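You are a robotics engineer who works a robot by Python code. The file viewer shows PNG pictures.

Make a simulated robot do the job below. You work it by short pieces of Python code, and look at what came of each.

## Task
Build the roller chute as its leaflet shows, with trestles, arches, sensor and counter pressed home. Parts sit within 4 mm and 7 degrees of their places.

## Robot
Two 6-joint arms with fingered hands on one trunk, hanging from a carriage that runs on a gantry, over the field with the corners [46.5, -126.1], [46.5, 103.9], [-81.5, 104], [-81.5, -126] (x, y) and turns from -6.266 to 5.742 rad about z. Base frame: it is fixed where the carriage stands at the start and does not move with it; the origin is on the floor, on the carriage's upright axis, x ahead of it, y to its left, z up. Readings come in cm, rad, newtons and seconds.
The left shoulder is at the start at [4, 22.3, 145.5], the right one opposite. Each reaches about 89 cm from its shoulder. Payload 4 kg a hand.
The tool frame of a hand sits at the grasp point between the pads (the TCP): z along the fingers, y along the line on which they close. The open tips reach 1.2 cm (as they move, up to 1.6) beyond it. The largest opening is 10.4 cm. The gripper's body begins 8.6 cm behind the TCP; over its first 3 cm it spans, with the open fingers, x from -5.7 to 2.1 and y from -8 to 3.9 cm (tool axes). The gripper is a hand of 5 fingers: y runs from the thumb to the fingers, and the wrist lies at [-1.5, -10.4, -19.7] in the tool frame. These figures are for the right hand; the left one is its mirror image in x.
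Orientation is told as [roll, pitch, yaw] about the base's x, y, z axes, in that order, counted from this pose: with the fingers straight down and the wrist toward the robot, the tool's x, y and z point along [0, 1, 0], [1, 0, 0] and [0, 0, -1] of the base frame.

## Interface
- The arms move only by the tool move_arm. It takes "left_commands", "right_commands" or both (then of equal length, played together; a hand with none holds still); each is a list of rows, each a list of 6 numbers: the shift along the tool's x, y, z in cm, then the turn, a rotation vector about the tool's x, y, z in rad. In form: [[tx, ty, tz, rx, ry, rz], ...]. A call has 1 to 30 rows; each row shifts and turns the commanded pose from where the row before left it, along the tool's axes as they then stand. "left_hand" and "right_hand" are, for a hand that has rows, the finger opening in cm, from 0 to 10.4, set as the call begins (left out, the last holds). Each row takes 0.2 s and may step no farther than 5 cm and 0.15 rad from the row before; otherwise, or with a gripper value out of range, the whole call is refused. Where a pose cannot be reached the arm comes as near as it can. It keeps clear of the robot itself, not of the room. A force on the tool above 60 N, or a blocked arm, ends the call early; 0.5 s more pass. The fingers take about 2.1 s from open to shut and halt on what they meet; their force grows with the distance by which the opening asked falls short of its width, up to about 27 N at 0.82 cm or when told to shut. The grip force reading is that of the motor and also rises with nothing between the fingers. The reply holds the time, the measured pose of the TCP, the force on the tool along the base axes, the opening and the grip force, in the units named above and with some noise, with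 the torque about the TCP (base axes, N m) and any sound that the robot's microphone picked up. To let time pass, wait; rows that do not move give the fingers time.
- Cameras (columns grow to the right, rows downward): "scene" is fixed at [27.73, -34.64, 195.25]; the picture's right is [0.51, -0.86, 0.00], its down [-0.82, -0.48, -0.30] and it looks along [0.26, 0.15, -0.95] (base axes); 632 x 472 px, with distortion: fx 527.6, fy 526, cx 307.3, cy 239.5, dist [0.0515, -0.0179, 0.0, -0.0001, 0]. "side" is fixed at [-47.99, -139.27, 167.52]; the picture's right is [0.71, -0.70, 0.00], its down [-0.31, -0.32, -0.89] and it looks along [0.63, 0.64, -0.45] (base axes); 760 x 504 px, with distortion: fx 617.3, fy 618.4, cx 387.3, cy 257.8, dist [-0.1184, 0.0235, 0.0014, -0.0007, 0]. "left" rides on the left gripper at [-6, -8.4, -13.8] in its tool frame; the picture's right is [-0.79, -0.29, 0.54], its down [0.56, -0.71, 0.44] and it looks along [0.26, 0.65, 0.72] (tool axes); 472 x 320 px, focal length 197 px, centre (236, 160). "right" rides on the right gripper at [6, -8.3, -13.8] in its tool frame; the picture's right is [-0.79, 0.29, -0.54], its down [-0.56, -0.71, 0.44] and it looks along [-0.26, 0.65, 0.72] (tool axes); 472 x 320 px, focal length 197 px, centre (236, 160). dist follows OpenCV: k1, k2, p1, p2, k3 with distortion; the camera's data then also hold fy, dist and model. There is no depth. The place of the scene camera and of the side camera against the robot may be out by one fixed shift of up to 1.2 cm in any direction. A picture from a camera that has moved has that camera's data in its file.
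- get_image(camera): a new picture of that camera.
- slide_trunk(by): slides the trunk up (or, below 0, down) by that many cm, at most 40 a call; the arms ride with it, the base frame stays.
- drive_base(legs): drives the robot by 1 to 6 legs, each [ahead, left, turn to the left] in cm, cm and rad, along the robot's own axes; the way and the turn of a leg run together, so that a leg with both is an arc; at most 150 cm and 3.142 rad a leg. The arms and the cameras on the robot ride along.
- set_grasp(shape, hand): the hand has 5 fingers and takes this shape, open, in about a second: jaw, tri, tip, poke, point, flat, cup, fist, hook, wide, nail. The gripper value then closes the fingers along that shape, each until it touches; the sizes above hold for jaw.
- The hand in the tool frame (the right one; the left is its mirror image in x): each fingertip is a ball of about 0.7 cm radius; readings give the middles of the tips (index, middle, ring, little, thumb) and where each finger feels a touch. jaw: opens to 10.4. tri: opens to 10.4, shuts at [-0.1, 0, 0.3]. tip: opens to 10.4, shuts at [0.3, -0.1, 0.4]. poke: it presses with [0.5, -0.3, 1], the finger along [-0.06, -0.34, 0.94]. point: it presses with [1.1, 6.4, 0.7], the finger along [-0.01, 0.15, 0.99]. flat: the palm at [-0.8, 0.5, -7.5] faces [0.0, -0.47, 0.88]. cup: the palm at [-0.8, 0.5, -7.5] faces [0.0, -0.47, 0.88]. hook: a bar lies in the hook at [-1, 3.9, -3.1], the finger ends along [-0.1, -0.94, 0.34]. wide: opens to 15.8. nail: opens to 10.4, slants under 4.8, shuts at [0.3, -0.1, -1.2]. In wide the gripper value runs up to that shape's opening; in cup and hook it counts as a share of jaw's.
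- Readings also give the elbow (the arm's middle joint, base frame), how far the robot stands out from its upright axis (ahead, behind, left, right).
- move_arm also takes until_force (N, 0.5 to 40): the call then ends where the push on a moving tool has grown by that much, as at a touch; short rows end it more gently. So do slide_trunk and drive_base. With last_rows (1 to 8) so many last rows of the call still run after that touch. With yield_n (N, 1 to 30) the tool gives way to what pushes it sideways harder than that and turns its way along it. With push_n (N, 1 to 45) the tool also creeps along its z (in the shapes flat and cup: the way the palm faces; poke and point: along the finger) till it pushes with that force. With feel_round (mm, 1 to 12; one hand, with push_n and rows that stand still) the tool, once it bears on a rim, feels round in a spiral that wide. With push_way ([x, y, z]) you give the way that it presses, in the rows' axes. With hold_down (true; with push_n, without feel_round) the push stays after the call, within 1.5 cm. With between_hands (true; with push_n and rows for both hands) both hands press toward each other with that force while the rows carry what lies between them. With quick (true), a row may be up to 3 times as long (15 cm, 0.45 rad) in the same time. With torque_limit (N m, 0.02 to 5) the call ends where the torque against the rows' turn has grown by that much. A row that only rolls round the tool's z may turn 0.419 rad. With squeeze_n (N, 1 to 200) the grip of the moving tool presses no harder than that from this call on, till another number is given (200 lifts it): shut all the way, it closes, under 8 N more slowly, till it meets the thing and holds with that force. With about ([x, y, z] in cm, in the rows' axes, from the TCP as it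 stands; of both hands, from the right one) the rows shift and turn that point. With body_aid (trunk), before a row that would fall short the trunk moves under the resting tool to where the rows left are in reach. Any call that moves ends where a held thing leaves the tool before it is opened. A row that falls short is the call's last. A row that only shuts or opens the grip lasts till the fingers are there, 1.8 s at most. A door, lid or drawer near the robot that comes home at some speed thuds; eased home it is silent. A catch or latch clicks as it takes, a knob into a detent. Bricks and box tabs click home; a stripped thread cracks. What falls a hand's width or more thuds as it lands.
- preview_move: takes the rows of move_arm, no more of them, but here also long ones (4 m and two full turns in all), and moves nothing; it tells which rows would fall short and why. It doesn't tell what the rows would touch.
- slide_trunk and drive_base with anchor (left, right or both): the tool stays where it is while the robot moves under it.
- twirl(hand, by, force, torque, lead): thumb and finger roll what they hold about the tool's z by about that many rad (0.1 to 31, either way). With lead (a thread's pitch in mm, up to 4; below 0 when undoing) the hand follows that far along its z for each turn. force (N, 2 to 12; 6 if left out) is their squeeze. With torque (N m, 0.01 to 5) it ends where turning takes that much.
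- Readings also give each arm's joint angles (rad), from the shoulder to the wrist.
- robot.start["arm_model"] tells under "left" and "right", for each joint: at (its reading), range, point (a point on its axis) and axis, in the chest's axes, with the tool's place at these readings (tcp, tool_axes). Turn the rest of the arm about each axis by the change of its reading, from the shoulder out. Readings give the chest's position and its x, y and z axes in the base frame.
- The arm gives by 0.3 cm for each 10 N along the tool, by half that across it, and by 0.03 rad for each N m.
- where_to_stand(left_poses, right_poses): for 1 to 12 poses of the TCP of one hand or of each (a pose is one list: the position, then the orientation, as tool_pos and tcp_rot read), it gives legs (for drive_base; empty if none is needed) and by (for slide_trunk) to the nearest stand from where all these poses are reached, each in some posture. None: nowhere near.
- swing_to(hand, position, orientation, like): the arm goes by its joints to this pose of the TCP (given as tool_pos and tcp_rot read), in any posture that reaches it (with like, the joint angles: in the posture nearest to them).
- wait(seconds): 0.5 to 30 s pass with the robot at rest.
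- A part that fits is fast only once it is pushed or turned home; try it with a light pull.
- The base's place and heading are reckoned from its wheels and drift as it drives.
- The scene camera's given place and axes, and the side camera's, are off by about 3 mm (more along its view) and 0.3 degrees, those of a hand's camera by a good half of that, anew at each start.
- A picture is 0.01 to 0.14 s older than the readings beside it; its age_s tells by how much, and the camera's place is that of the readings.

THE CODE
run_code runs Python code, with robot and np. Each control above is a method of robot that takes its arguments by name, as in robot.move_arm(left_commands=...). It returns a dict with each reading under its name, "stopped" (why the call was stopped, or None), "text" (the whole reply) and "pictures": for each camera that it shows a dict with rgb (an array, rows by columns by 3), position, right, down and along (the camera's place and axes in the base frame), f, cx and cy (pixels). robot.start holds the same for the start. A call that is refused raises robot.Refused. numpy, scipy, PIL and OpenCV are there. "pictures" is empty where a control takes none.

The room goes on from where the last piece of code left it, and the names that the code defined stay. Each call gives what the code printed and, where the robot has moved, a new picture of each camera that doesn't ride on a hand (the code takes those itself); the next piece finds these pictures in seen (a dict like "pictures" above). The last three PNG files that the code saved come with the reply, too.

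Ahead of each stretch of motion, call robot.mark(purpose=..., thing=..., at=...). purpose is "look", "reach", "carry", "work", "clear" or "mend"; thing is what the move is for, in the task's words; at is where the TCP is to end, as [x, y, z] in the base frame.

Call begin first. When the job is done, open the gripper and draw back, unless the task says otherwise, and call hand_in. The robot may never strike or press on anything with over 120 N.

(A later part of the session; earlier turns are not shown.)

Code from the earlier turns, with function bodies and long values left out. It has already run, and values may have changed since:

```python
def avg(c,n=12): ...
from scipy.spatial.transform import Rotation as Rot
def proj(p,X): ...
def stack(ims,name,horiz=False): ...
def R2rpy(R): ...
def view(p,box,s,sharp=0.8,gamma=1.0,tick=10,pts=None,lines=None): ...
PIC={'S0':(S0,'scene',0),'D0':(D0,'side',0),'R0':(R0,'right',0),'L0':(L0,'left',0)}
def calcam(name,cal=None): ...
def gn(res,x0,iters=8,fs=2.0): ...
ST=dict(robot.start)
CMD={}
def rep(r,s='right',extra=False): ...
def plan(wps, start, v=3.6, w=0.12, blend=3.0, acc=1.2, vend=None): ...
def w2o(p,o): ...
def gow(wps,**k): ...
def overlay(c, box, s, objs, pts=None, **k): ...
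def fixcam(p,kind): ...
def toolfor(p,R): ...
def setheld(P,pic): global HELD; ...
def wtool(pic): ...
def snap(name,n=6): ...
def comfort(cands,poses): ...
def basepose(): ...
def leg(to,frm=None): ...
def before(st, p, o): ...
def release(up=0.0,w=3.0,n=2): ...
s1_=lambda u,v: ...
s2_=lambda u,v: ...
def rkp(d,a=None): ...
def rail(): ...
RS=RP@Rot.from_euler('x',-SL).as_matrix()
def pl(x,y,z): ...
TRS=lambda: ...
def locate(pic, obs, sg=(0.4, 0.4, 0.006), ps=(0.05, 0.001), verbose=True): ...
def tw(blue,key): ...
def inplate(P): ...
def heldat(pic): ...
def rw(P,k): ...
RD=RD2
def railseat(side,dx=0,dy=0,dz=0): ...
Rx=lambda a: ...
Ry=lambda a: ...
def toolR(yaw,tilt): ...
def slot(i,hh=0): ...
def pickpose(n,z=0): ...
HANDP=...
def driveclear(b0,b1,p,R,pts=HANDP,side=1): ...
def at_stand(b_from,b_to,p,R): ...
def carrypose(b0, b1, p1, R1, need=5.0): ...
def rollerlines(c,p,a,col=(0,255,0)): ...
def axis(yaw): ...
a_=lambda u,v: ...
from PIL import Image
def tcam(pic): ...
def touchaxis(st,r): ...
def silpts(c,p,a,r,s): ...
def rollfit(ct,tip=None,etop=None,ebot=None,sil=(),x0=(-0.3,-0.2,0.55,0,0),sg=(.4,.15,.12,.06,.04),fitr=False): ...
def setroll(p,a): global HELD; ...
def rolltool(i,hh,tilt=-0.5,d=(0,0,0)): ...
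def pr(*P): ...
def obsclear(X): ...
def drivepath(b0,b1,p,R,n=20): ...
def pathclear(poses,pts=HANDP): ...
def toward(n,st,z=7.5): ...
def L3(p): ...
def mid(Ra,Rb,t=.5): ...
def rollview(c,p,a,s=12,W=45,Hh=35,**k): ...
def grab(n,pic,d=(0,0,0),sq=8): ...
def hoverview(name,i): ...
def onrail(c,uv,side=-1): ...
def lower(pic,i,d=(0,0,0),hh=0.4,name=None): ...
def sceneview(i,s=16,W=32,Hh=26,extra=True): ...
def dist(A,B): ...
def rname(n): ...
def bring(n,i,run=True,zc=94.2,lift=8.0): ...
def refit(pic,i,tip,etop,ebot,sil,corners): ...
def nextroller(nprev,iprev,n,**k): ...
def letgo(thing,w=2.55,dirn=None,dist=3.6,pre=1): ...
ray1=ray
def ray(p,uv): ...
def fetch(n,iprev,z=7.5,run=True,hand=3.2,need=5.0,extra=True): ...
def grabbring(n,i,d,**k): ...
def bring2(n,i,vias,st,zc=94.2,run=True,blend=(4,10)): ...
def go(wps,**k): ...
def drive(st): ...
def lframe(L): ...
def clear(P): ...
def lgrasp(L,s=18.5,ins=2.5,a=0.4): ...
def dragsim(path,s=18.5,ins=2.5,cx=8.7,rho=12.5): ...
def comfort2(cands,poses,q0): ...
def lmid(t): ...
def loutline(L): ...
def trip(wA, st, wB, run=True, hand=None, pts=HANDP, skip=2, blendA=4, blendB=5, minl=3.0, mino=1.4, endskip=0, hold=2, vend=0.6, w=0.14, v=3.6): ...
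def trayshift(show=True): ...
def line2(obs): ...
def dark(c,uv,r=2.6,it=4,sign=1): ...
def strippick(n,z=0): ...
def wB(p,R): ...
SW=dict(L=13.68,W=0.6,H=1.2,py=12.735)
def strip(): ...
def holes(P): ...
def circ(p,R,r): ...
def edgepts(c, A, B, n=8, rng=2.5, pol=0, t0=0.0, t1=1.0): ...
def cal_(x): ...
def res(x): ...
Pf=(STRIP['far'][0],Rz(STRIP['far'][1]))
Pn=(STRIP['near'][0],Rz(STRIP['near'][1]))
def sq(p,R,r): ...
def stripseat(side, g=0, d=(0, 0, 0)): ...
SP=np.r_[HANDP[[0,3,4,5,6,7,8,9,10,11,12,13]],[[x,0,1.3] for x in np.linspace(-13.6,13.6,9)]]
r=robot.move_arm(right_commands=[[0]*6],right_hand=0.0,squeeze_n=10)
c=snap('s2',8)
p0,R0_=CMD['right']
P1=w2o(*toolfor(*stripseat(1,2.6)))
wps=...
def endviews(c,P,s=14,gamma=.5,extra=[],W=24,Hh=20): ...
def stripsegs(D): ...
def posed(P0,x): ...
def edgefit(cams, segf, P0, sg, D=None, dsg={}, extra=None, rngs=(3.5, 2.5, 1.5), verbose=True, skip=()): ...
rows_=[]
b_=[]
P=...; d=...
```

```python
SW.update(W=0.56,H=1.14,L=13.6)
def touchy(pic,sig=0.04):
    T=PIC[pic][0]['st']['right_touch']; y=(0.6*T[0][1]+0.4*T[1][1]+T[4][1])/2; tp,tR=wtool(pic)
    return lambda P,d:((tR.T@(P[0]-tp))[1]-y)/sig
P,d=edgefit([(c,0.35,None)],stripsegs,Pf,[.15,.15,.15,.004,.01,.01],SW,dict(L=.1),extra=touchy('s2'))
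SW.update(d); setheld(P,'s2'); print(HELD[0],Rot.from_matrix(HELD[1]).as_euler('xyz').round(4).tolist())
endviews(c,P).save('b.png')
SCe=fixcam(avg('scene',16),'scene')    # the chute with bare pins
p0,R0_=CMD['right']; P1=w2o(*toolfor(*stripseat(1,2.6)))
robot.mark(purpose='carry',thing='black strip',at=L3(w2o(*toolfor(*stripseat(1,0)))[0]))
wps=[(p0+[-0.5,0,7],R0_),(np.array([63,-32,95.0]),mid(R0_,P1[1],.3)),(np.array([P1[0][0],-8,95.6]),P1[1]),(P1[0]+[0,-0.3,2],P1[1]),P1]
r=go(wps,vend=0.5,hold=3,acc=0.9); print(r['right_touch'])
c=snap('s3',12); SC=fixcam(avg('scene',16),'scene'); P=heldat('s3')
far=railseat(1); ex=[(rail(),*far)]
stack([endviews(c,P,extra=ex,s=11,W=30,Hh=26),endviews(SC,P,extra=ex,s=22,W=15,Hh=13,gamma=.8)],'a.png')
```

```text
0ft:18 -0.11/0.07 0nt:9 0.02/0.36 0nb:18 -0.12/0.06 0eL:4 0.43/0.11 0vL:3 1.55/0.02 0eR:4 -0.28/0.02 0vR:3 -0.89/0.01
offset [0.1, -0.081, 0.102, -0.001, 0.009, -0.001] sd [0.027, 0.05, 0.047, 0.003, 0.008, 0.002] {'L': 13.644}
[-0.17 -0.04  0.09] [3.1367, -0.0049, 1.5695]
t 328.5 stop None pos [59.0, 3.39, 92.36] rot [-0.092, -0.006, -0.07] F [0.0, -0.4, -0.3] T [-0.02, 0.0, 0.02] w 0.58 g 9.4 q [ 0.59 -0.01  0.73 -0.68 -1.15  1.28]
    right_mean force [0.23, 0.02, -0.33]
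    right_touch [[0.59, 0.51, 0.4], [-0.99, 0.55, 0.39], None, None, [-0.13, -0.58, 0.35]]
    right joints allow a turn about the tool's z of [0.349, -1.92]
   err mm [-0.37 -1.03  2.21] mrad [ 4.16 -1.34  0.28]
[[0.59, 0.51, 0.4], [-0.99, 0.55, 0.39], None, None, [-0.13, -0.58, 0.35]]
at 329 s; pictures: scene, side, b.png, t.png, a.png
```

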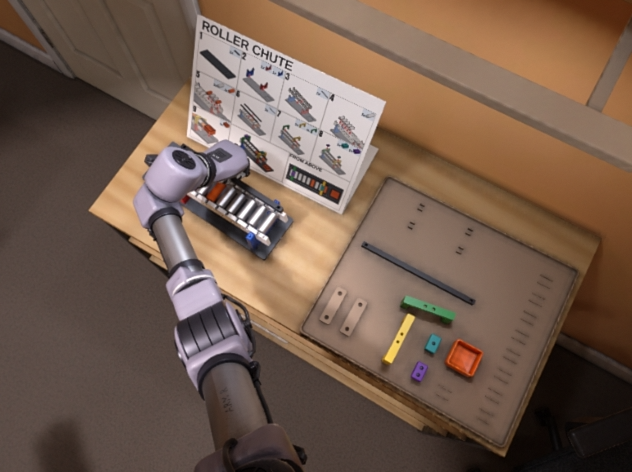

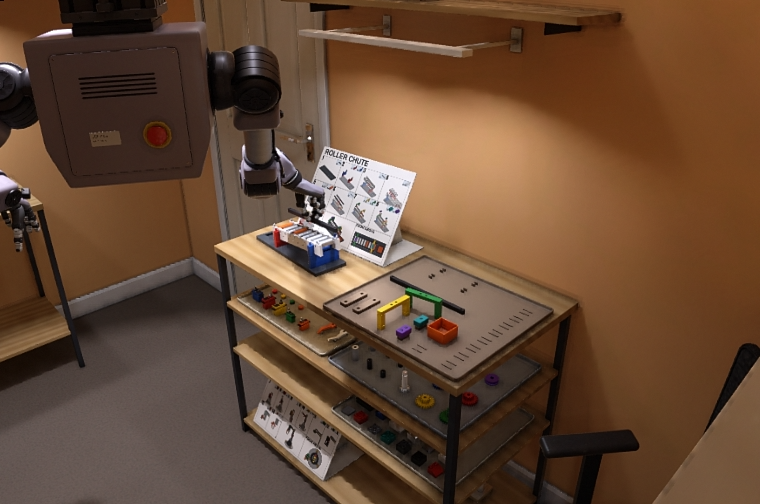

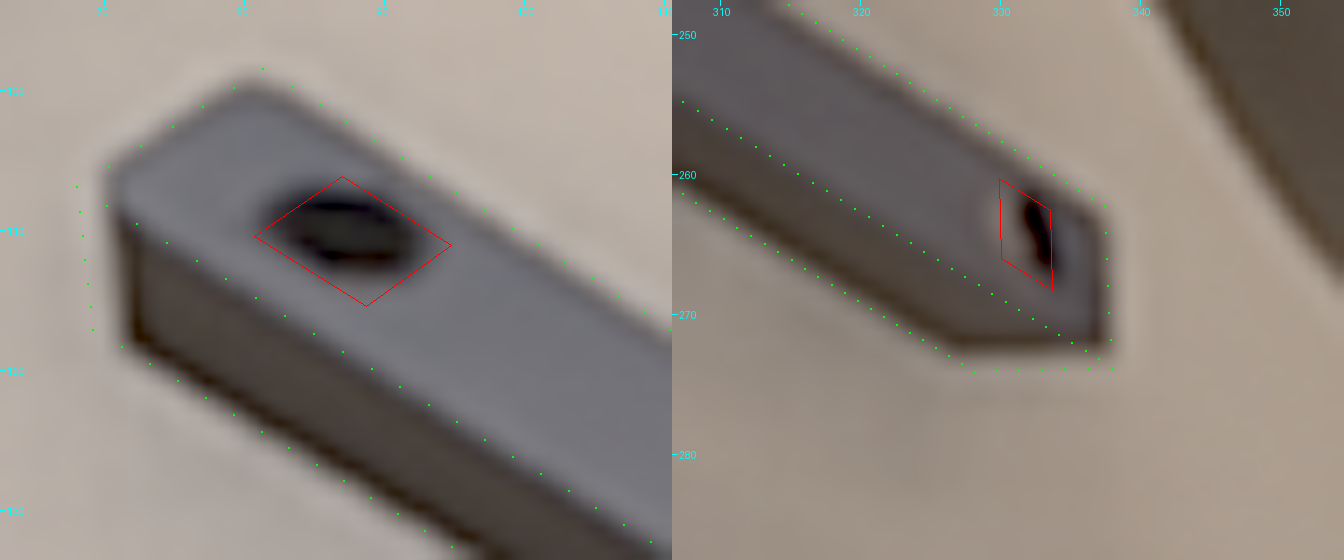

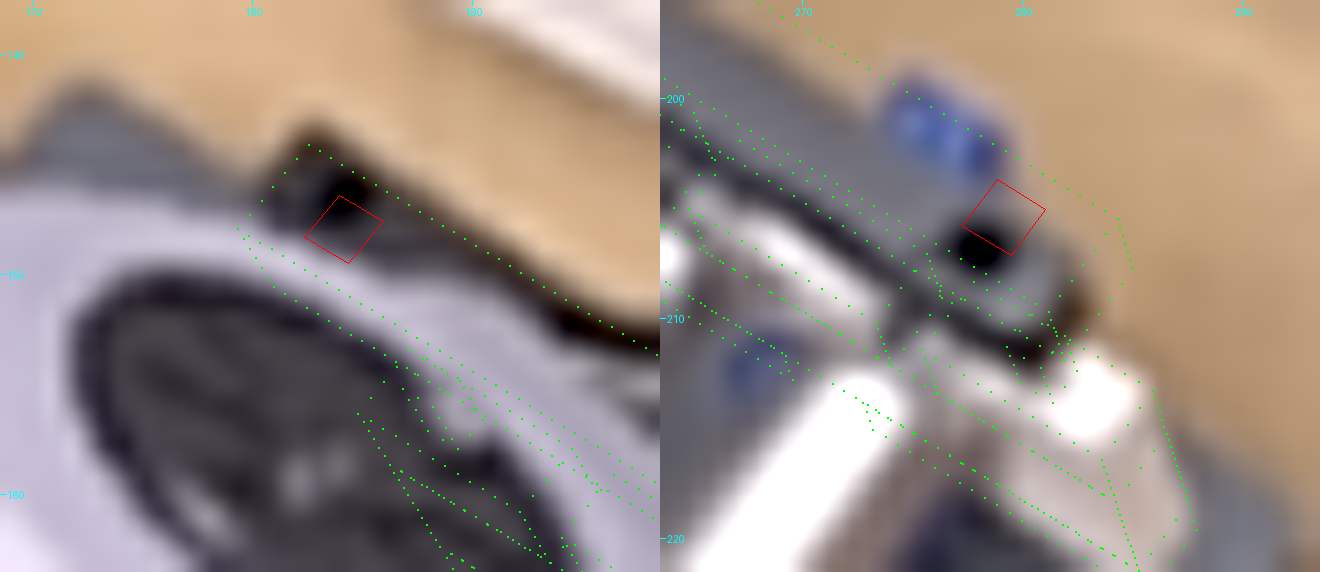

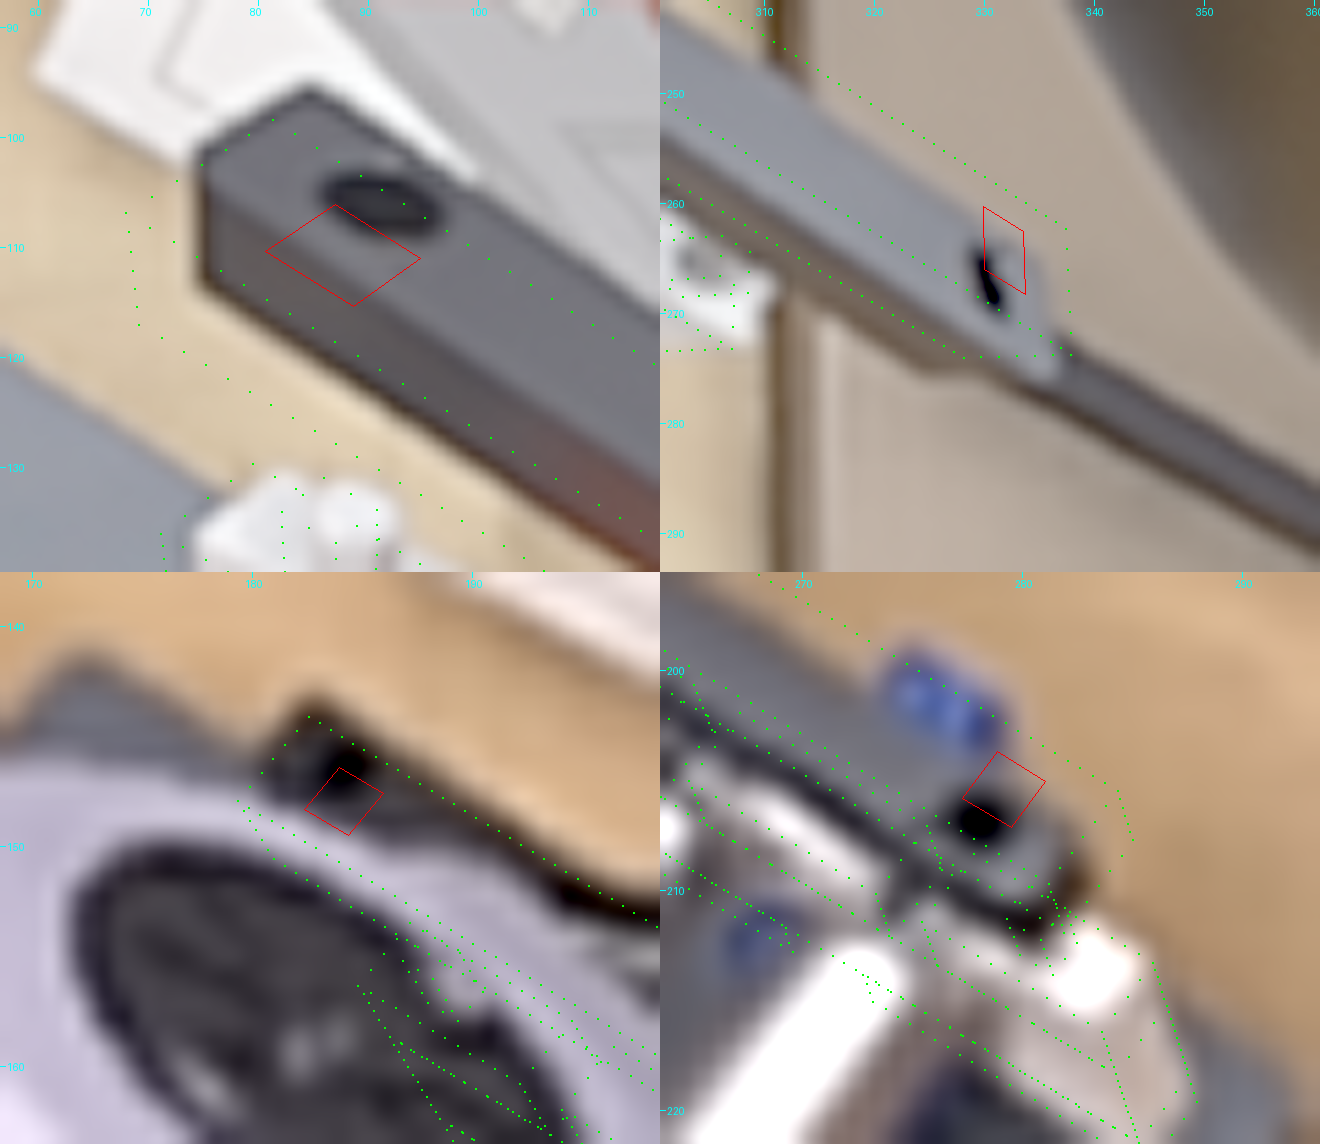

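```python
def kview(c,pts,s,W,Hh,gamma=1.0,ex=None):
    row=[]
    for q in pts:
        u,v=proj(c,q)[0]; box=(int(max(0,u-W)),int(max(0,v-Hh)),int(max(0,u-W))+2*W,int(max(0,v-Hh))+2*Hh)
        row.append(overlay(c,box,s,ex,gamma=gamma,pts=[(u,v)],tick=5) if ex else view(c,box,s,gamma=gamma,pts=[(u,v)],tick=5))
    W_=sum(i.width for i in row); o=Image.new('RGB',(W_,max(i.height for i in row))); t=0
    for i in row: o.paste(i,(t,0)); t+=i.width
    return o
near=railseat(-1)
pins=[rw(far,'pinL'),rw(far,'pinR'),rw(near,'pinL'),rw(near,'pinR')]
print(proj(c,pins))
ex2=[(rail(),*far),(rail(),*near)]
overlay(c,(0,0,472,320),3,ex2,tick=20).save('b.png')
stack([kview(c,pins[:2],18,20,16,2.0),kview(SCe,pins,24,8,8,2.0),kview(SCe,pins,24,8,8,1.0,ex2)],'a.png')
```

```text
[[ 86.55 133.97]
 [307.37 265.54]
 [  4.78 198.99]
 [303.84 337.57]]
at 329 s; pictures: b.png, a.png
```

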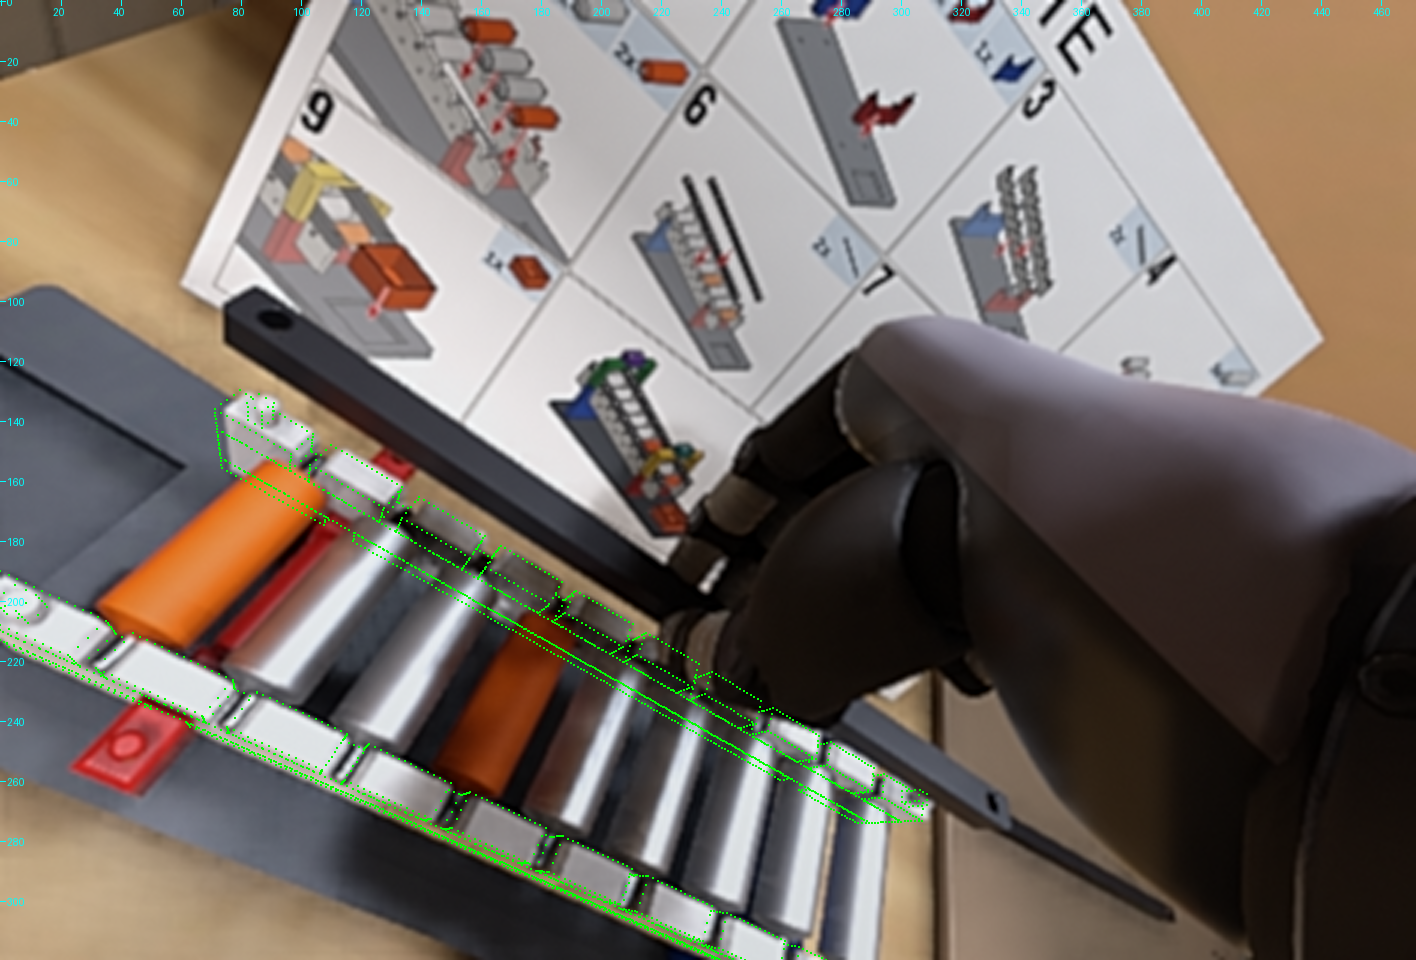

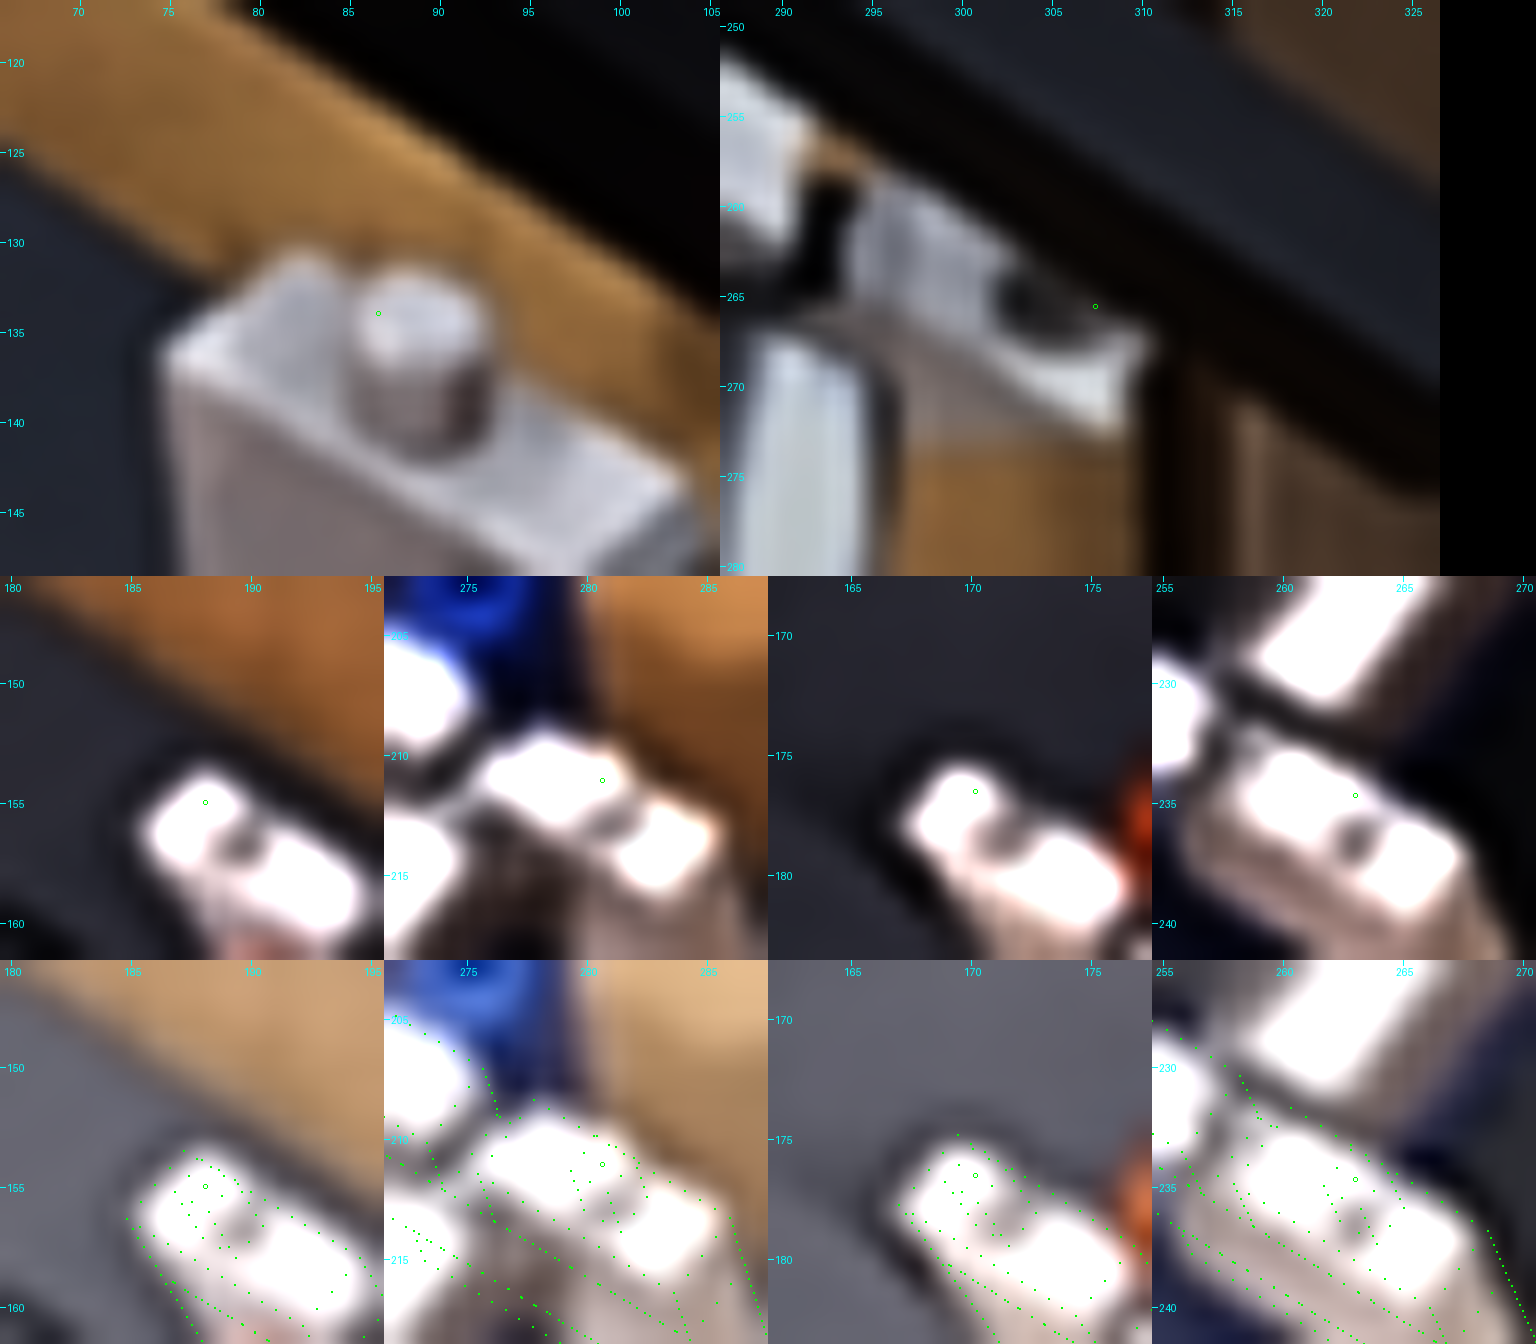

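```python
V=lambda *a:np.array(a,float)
def railsegs(side,teeth,edges='nf',ends='',sides=''):
    # in the frame of the chute's middle (railseat(0)); polarity left open
    def f(D):
        x0=side*3.17+D.get('dx%d'%side,0); T=D['T']; H=RD['H']; Pp=RD['P']; L=D['L']; S=[]
        for i in teeth:
            y0=-L+.3 if i==0 else (i-5)*Pp+.6; y1=L-.3 if i==9 else (i-4)*Pp-.6
            if i==0: y1=-13.15
            if i==9: y0=13.15; y1=L-.15
            if 'n' in edges: S.append(('n%d'%side,V(x0-T,y0,H),V(x0-T,y1,H),2 if i in(0,9) else 3))
            if 'f' in edges and i not in(0,9): S.append(('f%d'%side,V(x0+T,y0,H),V(x0+T,y1,H),3))
        if 'L' in ends: S.append(('L%d'%side,V(x0-T+.15,L,H),V(x0+T-.2,L,H),3))
        if 'R' in ends: S.append(('R%d'%side,V(x0-T+.15,-L,H),V(x0+T-.3,-L,H),3))
        return S
    return f
def both(*fs): return lambda D:sum([f(D) for f in fs],[])
C0=railseat(0); RDM={'T':0.43,'L':13.62,'dx1':0.03,'dx-1':-0.02}
# scene camera: bare chute
Ps,Ds=edgefit([(SCe,0.3,None)],both(railsegs(1,range(1,9),'f','LR'),railsegs(-1,range(1,9),'f','LR')),C0,[.15,.15,.02,.001,.001,.005],RDM,{'dx1':.05,'dx-1':.05},rngs=(1.5,1.2))
Ps2,Ds2=edgefit([(SCe,0.3,None)],both(railsegs(1,range(1,9),'nf','LR'),railsegs(-1,range(1,9),'nf','LR')),C0,[.15,.15,.02,.001,.001,.005],RDM,{'dx1':.05,'dx-1':.05,'T':.1,'L':.1},rngs=(1.5,1.2))
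def pinobs(cam,obs,sig=0.4):
    return lambda P,D:np.concatenate([(proj(cam,P[0]+P[1]@V(s*3.17+D['dx%d'%s],e*RD['py'],RD['H']+RD['ph']))[0]-uv)/sig for s,e,uv in obs])
hs=both(railsegs(1,[1,2,8],'nf','LR'),railsegs(1,[0,9],'n'),railsegs(-1,[3,4,5,6,7,8],'nf'))
Ph,Dh=edgefit([(c,0.35,None)],hs,C0,[.2,.2,.1,.003,.003,.005],RDM,{'dx1':.03,'dx-1':.03,'T':.05,'L':.1},extra=pinobs(c,[(1,1,(88.7,134.1))]),rngs=(2.5,1.5))
ex3=[(rail(),Ph[0]+Ph[1]@V(s*3.17+Dh['dx%d'%s],0,0),Ph[1]) for s in(1,-1)]
stack([overlay(c,(0,110,200,290),6,ex3,gamma=1.3),overlay(c,(200,200,340,320),6,ex3,gamma=1.3)],'a.png',True)
```

```text
0f1:24 -0.01/0.11 0L1:3 -0.09/0.03 0R1:3 -0.03/0.06 0f-1:24 -0.06/0.41 0L-1:3 0.13/0.04 0R-1:3 -0.01/0.04
offset [-0.028, 0.01, 0.001, 0.0, 0.0, -0.002] sd [0.037, 0.023, 0.02, 0.001, 0.001, 0.001] {'dx1': 0.053, 'dx-1': -0.047}
0n1:22 0.01/0.13 0f1:24 -0.01/0.11 0L1:3 -0.13/0.03 0R1:3 -0.03/0.06 0n-1:23 -0.00/0.11 0f-1:24 -0.06/0.41 0L-1:3 0.13/0.03 0R-1:3 0.03/0.02
offset [-0.044, 0.011, 0.0, -0.0, 0.0, -0.001] sd [0.036, 0.023, 0.02, 0.001, 0.001, 0.001] {'dx1': 0.052, 'dx-1': -0.048, 'T': 0.446, 'L': 13.626}
0n1:13 0.08/0.22 0f1:8 -0.10/0.57 0L1:3 -0.01/0.05 0R1:3 -0.06/0.18 0n-1:17 -0.03/0.29 0f-1:18 0.05/0.17
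offset [-0.019, -0.19, 0.205, -0.001, -0.001, 0.0] sd [0.028, 0.02, 0.044, 0.002, 0.003, 0.001] {'dx1': 0.041, 'dx-1': -0.032, 'T': 0.424, 'L': 13.644}
at 329 s; pictures: none, as the robot has not moved
```

```python
import inspect
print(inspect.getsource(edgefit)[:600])
print(SW, RD)
print('Ph',Ph[0]-C0[0], 'Ps2', Ps2[0]-C0[0])
P0=heldat('s3'); print(P0[0], R2rpy(P0[1]) if False else '')
im1=overlay(c,(0,0,472,320),2,[(strip(),*P0)],gamma=.6)
im1.save('a.png')
view(SC,(150,110,320,240),6,gamma=.6).save('b.png')
```

```text
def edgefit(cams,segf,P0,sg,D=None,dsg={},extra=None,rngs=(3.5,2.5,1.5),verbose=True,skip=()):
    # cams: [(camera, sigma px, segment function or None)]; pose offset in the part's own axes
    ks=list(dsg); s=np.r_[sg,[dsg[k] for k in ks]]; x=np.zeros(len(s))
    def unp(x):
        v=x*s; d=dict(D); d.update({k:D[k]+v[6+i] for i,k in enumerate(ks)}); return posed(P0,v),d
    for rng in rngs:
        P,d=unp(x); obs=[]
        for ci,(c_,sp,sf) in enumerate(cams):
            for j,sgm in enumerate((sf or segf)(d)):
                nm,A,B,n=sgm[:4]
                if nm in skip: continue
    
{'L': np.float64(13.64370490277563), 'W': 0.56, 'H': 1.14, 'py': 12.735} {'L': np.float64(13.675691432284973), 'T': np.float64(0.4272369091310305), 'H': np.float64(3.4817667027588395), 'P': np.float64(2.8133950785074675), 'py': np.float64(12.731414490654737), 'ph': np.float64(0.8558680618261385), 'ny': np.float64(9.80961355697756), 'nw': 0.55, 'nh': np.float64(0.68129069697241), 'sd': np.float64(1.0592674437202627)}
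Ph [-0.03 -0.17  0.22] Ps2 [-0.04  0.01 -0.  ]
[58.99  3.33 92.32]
at 329 s; pictures: a.png, b.png
```

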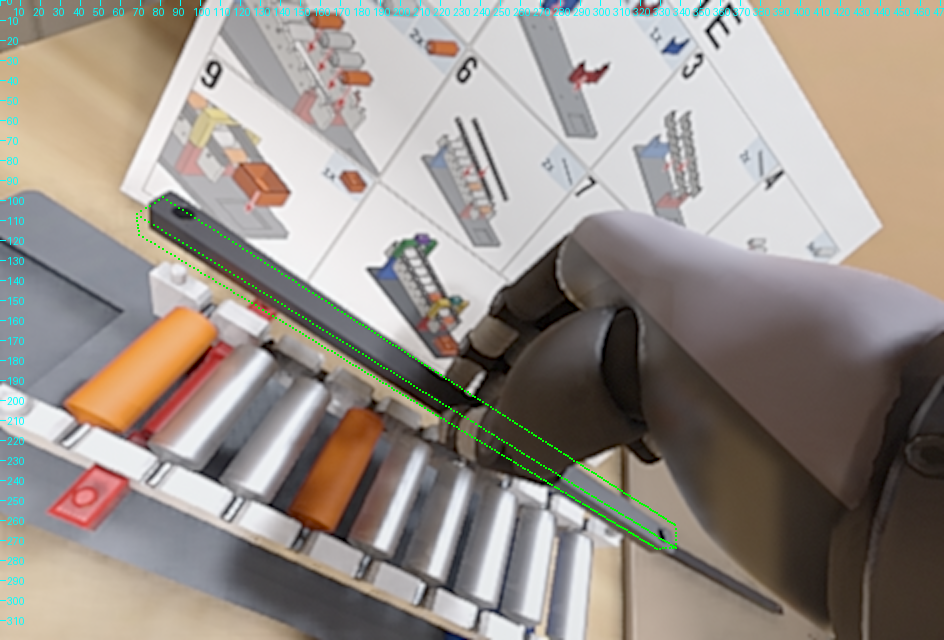

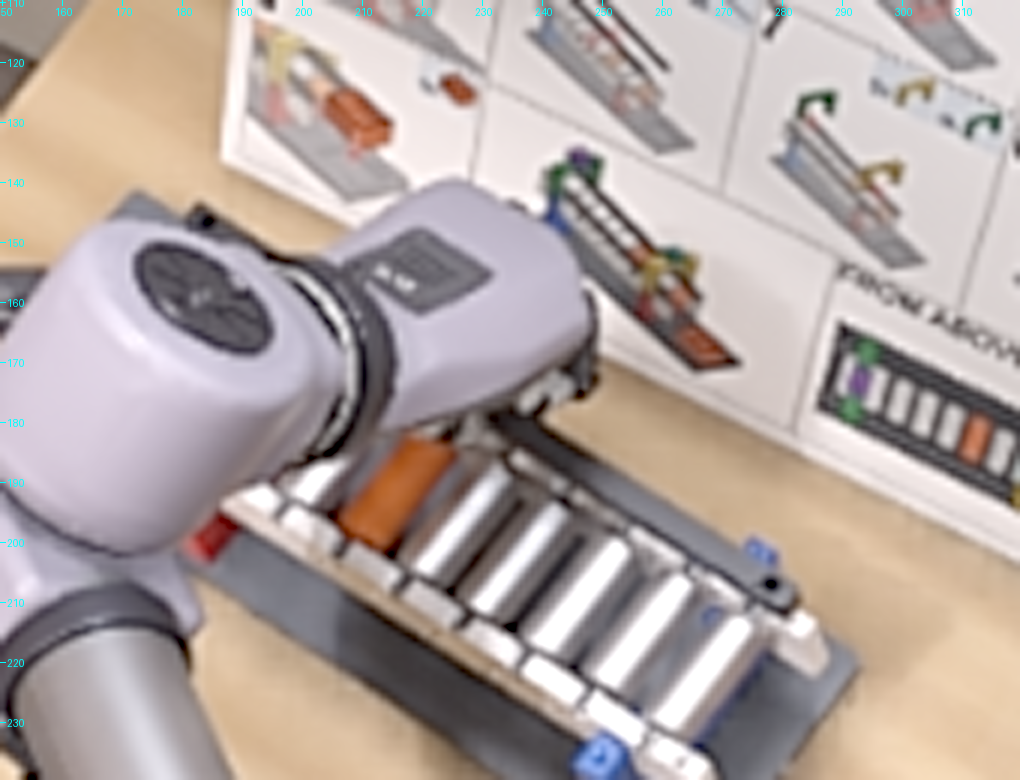

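```python
print(c.keys())
def regcam(cam,P,Pm=None):
    # returns a camera in which the chute (seen at pose P) appears at its model pose Pm
    Pm=Pm or C0; Rr=Pm[1]@P[1].T; d=dict(cam)
    d['position']=Pm[0]+Rr@(np.array(cam['position'])-P[0])
    for k in('right','down','along'): d[k]=Rr@np.array(cam[k])
    return d
c2=regcam(c,Ph); S2=regcam(SC,Ps2)
def holeobs(obs):
    return lambda P,d:np.concatenate([(proj(cam,holes(P)[e])[0]-uv)/sg for cam,e,uv,sg in obs])
HO=holeobs([(c2,0,(91.0,106),.7),(c2,1,(329.6,266.8),.7),(S2,0,(184.2,146.5),.35),(S2,1,(278,206.7),.3)])
P0=heldat('s3')
r_=gn(lambda x:np.r_[x,HO(posed(P0,x*np.array([.5,.5,.5,.05,.02,.05])),None)],np.zeros(6)); P1=posed(P0,r_.x*np.array([.5,.5,.5,.05,.02,.05])); print(r_.x*np.array([.5,.5,.5,.05,.02,.05]),HO(P1,None))
P2,d2=edgefit([(c2,.4,None)],stripsegs,P1,[.3,.3,.3,.03,.03,.03],SW,{'L':.03},extra=HO,rngs=(2.5,2,1.5))
def inch(p): return RS.T@(np.array(p)-C0[0])
for P in(P1,P2): print([np.round(inch(q),3).tolist() for q in holes(P)])
print('seat',[np.round(inch(q),3).tolist() for q in holes(stripseat(1))])
stack([endviews(c2,P2),endviews(S2,P2,s=28,W=12,Hh=10)],'a.png')
```

```text
dict_keys(['position', 'right', 'down', 'along', 'f', 'cx', 'cy', 'age_s', 'rgb', 'f32', 'rawpos', 'tool', 'st', 'cmd'])
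[ 0.06  0.18 -0.19  0.02  0.   -0.02] [-0.09  0.16  0.22 -0.34 -0.02 -0.31 -0.02  0.37]
0ft:17 -0.11/0.11 0nt:9 0.06/0.07 0nb:18 -0.03/0.11 0eL:4 0.39/0.10 0vL:3 1.49/0.01 0eR:3 -0.08/0.22 0vR:3 0.22/0.99
offset [-0.008, -0.003, -0.022, -0.006, 0.022, -0.005] sd [0.023, 0.042, 0.037, 0.004, 0.012, 0.002] {'L': 13.637}
[[3.474, 12.787, 7.571], [2.982, -12.67, 6.915]]
[[3.529, 12.785, 7.472], [2.913, -12.673, 6.97]]
seat [[3.2, 12.735, 4.622], [3.2, -12.735, 4.622]]
at 329 s; pictures: t.png, a.png
```

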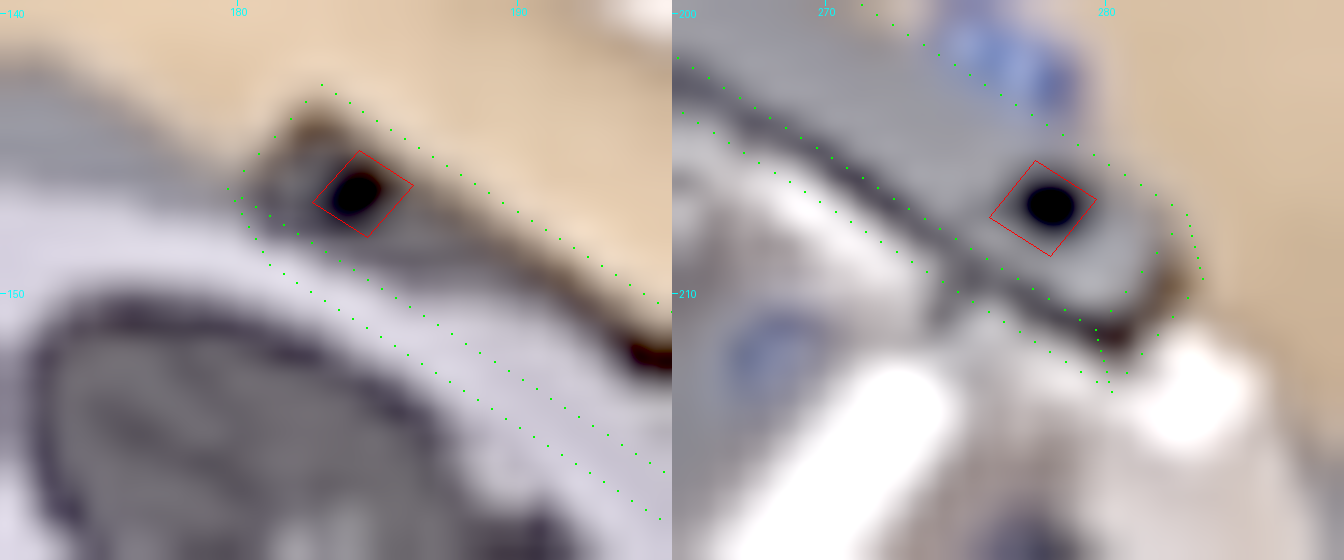

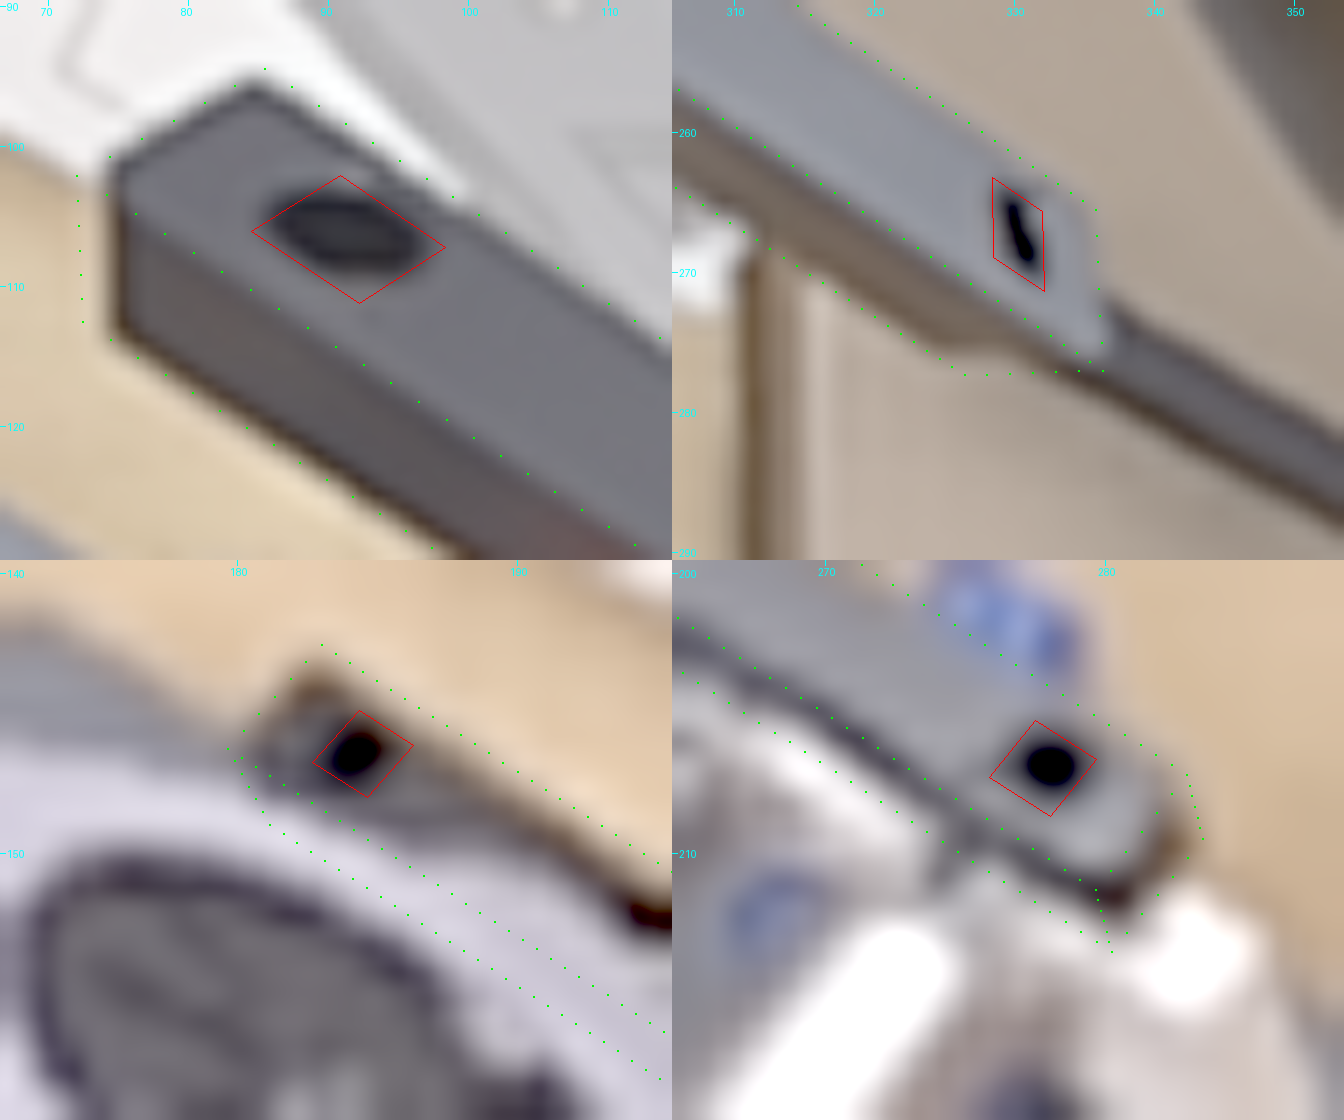

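```python
P2,d2=edgefit([(c2,.4,None)],stripsegs,P1,[.3,.3,.3,.03,.03,.03],{**SW,'L':13.52},{'L':.15,'W':.03,'H':.05},extra=HO,rngs=(2.5,2,1.5),skip=('vR',))
print([np.round(inch(q),3).tolist() for q in holes(P2)], HO(P2,None))
tp,tR=wtool('s3'); print('in tool',tR.T@(P2[0]-tp), 'touch', touchy('s3')(P2,None)*0.04)
print(ST['right_touch'])
setheld(P2,'s3')
print(toolfor(*stripseat(1,1.2,(0.02,0,0))), wtool('s3'))
stack([endviews(c2,P2)],'a.png')
```

```text
0ft:18 -0.00/0.25 0nt:9 -0.07/0.08 0nb:18 -0.03/0.12 0eL:4 0.49/0.09 0vL:3 0.89/0.12 0eR:4 0.25/0.40
offset [0.063, 0.073, -0.142, 0.007, -0.02, 0.002] sd [0.034, 0.044, 0.054, 0.005, 0.018, 0.003] {'L': 13.527, 'W': 0.536, 'H': 1.264}
[[3.509, 12.861, 7.515], [3.077, -12.592, 6.69]] [-1.03 -0.42 -3.23 -1.99 -0.26 -0.72  0.35  0.05]
in tool [0.09 0.08 0.42] touch 0.10812259742551997
[[0.59, 0.51, 0.4], [-0.99, 0.55, 0.39], None, None, [-0.13, -0.58, 0.35]]
(array([58.96,  3.26, 91.13]), array([[ 0.05,  1.  , -0.02],
       [ 0.99, -0.05, -0.12],
       [-0.12, -0.02, -0.99]])) (array([59.04,  3.51, 92.39]), array([[ 0.07,  1.  , -0.  ],
       [ 0.99, -0.07, -0.09],
       [-0.09,  0.01, -1.  ]]))
at 329 s; pictures: t.png, a.png
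```

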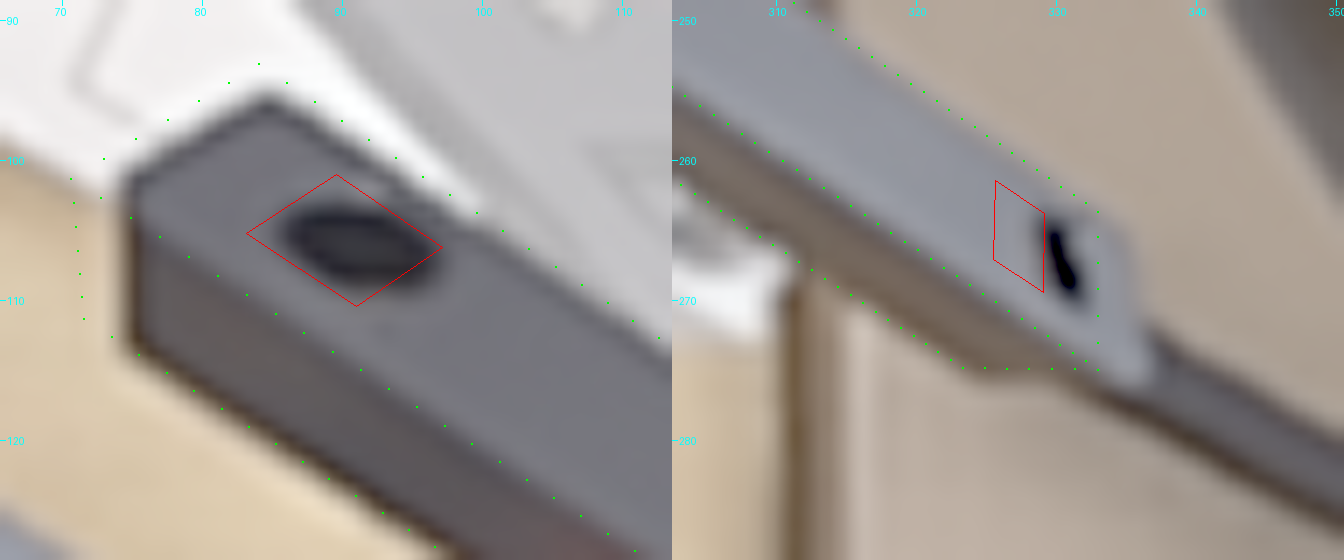

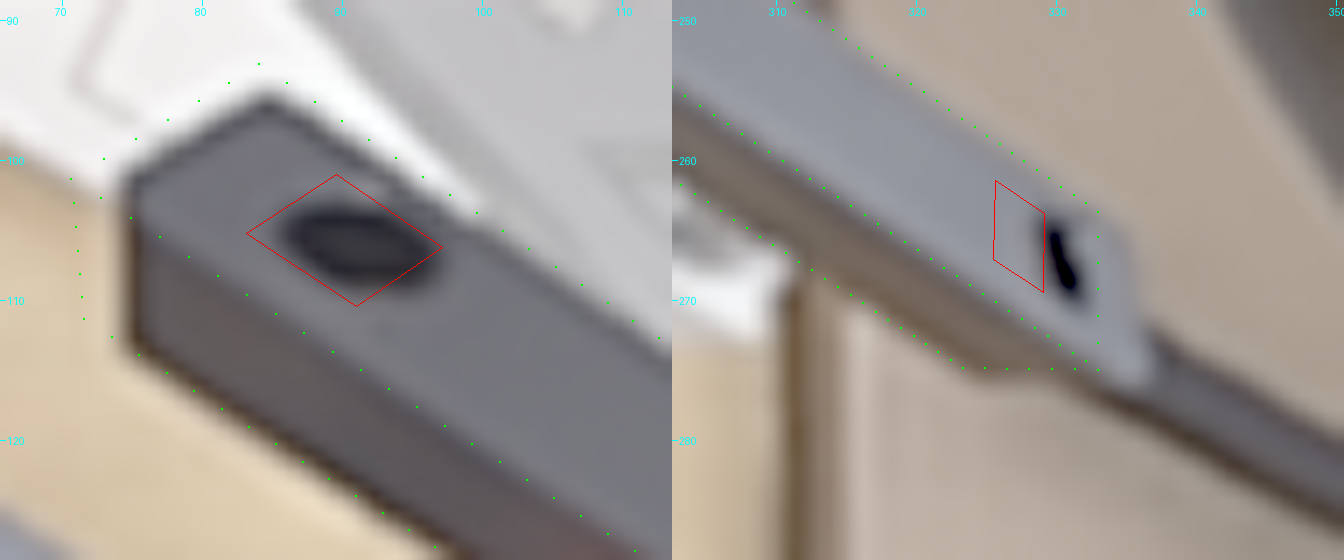

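```python
P2,d2=edgefit([(c2,.4,None)],stripsegs,P1,[.3,.3,.3,.03,.03,.03],SW,{'W':.03,'H':.03},extra=HO,rngs=(2.5,2,1.5),skip=('vR','vL','eL','eR'))
print([np.round(inch(q),3).tolist() for q in holes(P2)], HO(P2,None))
print('in tool',tR.T@(P2[0]-tp), 'touch', touchy('s3')(P2,None)*0.04)
setheld(P2,'s3')
print(toolfor(*stripseat(1,1.2,(0.02,0,0))), wtool('s3'))
stack([endviews(c2,P2,gamma=1.0)],'a.png')
```

```text
0ft:16 -0.01/0.10 0nt:9 0.02/0.09 0nb:18 -0.01/0.06
offset [-0.009, 0.005, -0.02, 0.0, 0.024, -0.001] sd [0.034, 0.046, 0.055, 0.005, 0.016, 0.003] {'W': 0.552, 'H': 1.149}
[[3.474, 12.792, 7.552], [2.964, -12.664, 6.893]] [-0.21  0.34 -0.09 -0.09 -0.01 -0.21 -0.21  0.69]
in tool [0.02 0.01 0.3 ] touch 0.03486234997670616
(array([59.02,  3.31, 91.  ]), array([[ 0.05,  1.  ,  0.02],
       [ 0.99, -0.05, -0.12],
       [-0.12,  0.03, -0.99]])) (array([59.04,  3.51, 92.39]), array([[ 0.07,  1.  , -0.  ],
       [ 0.99, -0.07, -0.09],
       [-0.09,  0.01, -1.  ]]))
at 329 s; pictures: t.png, a.png
```

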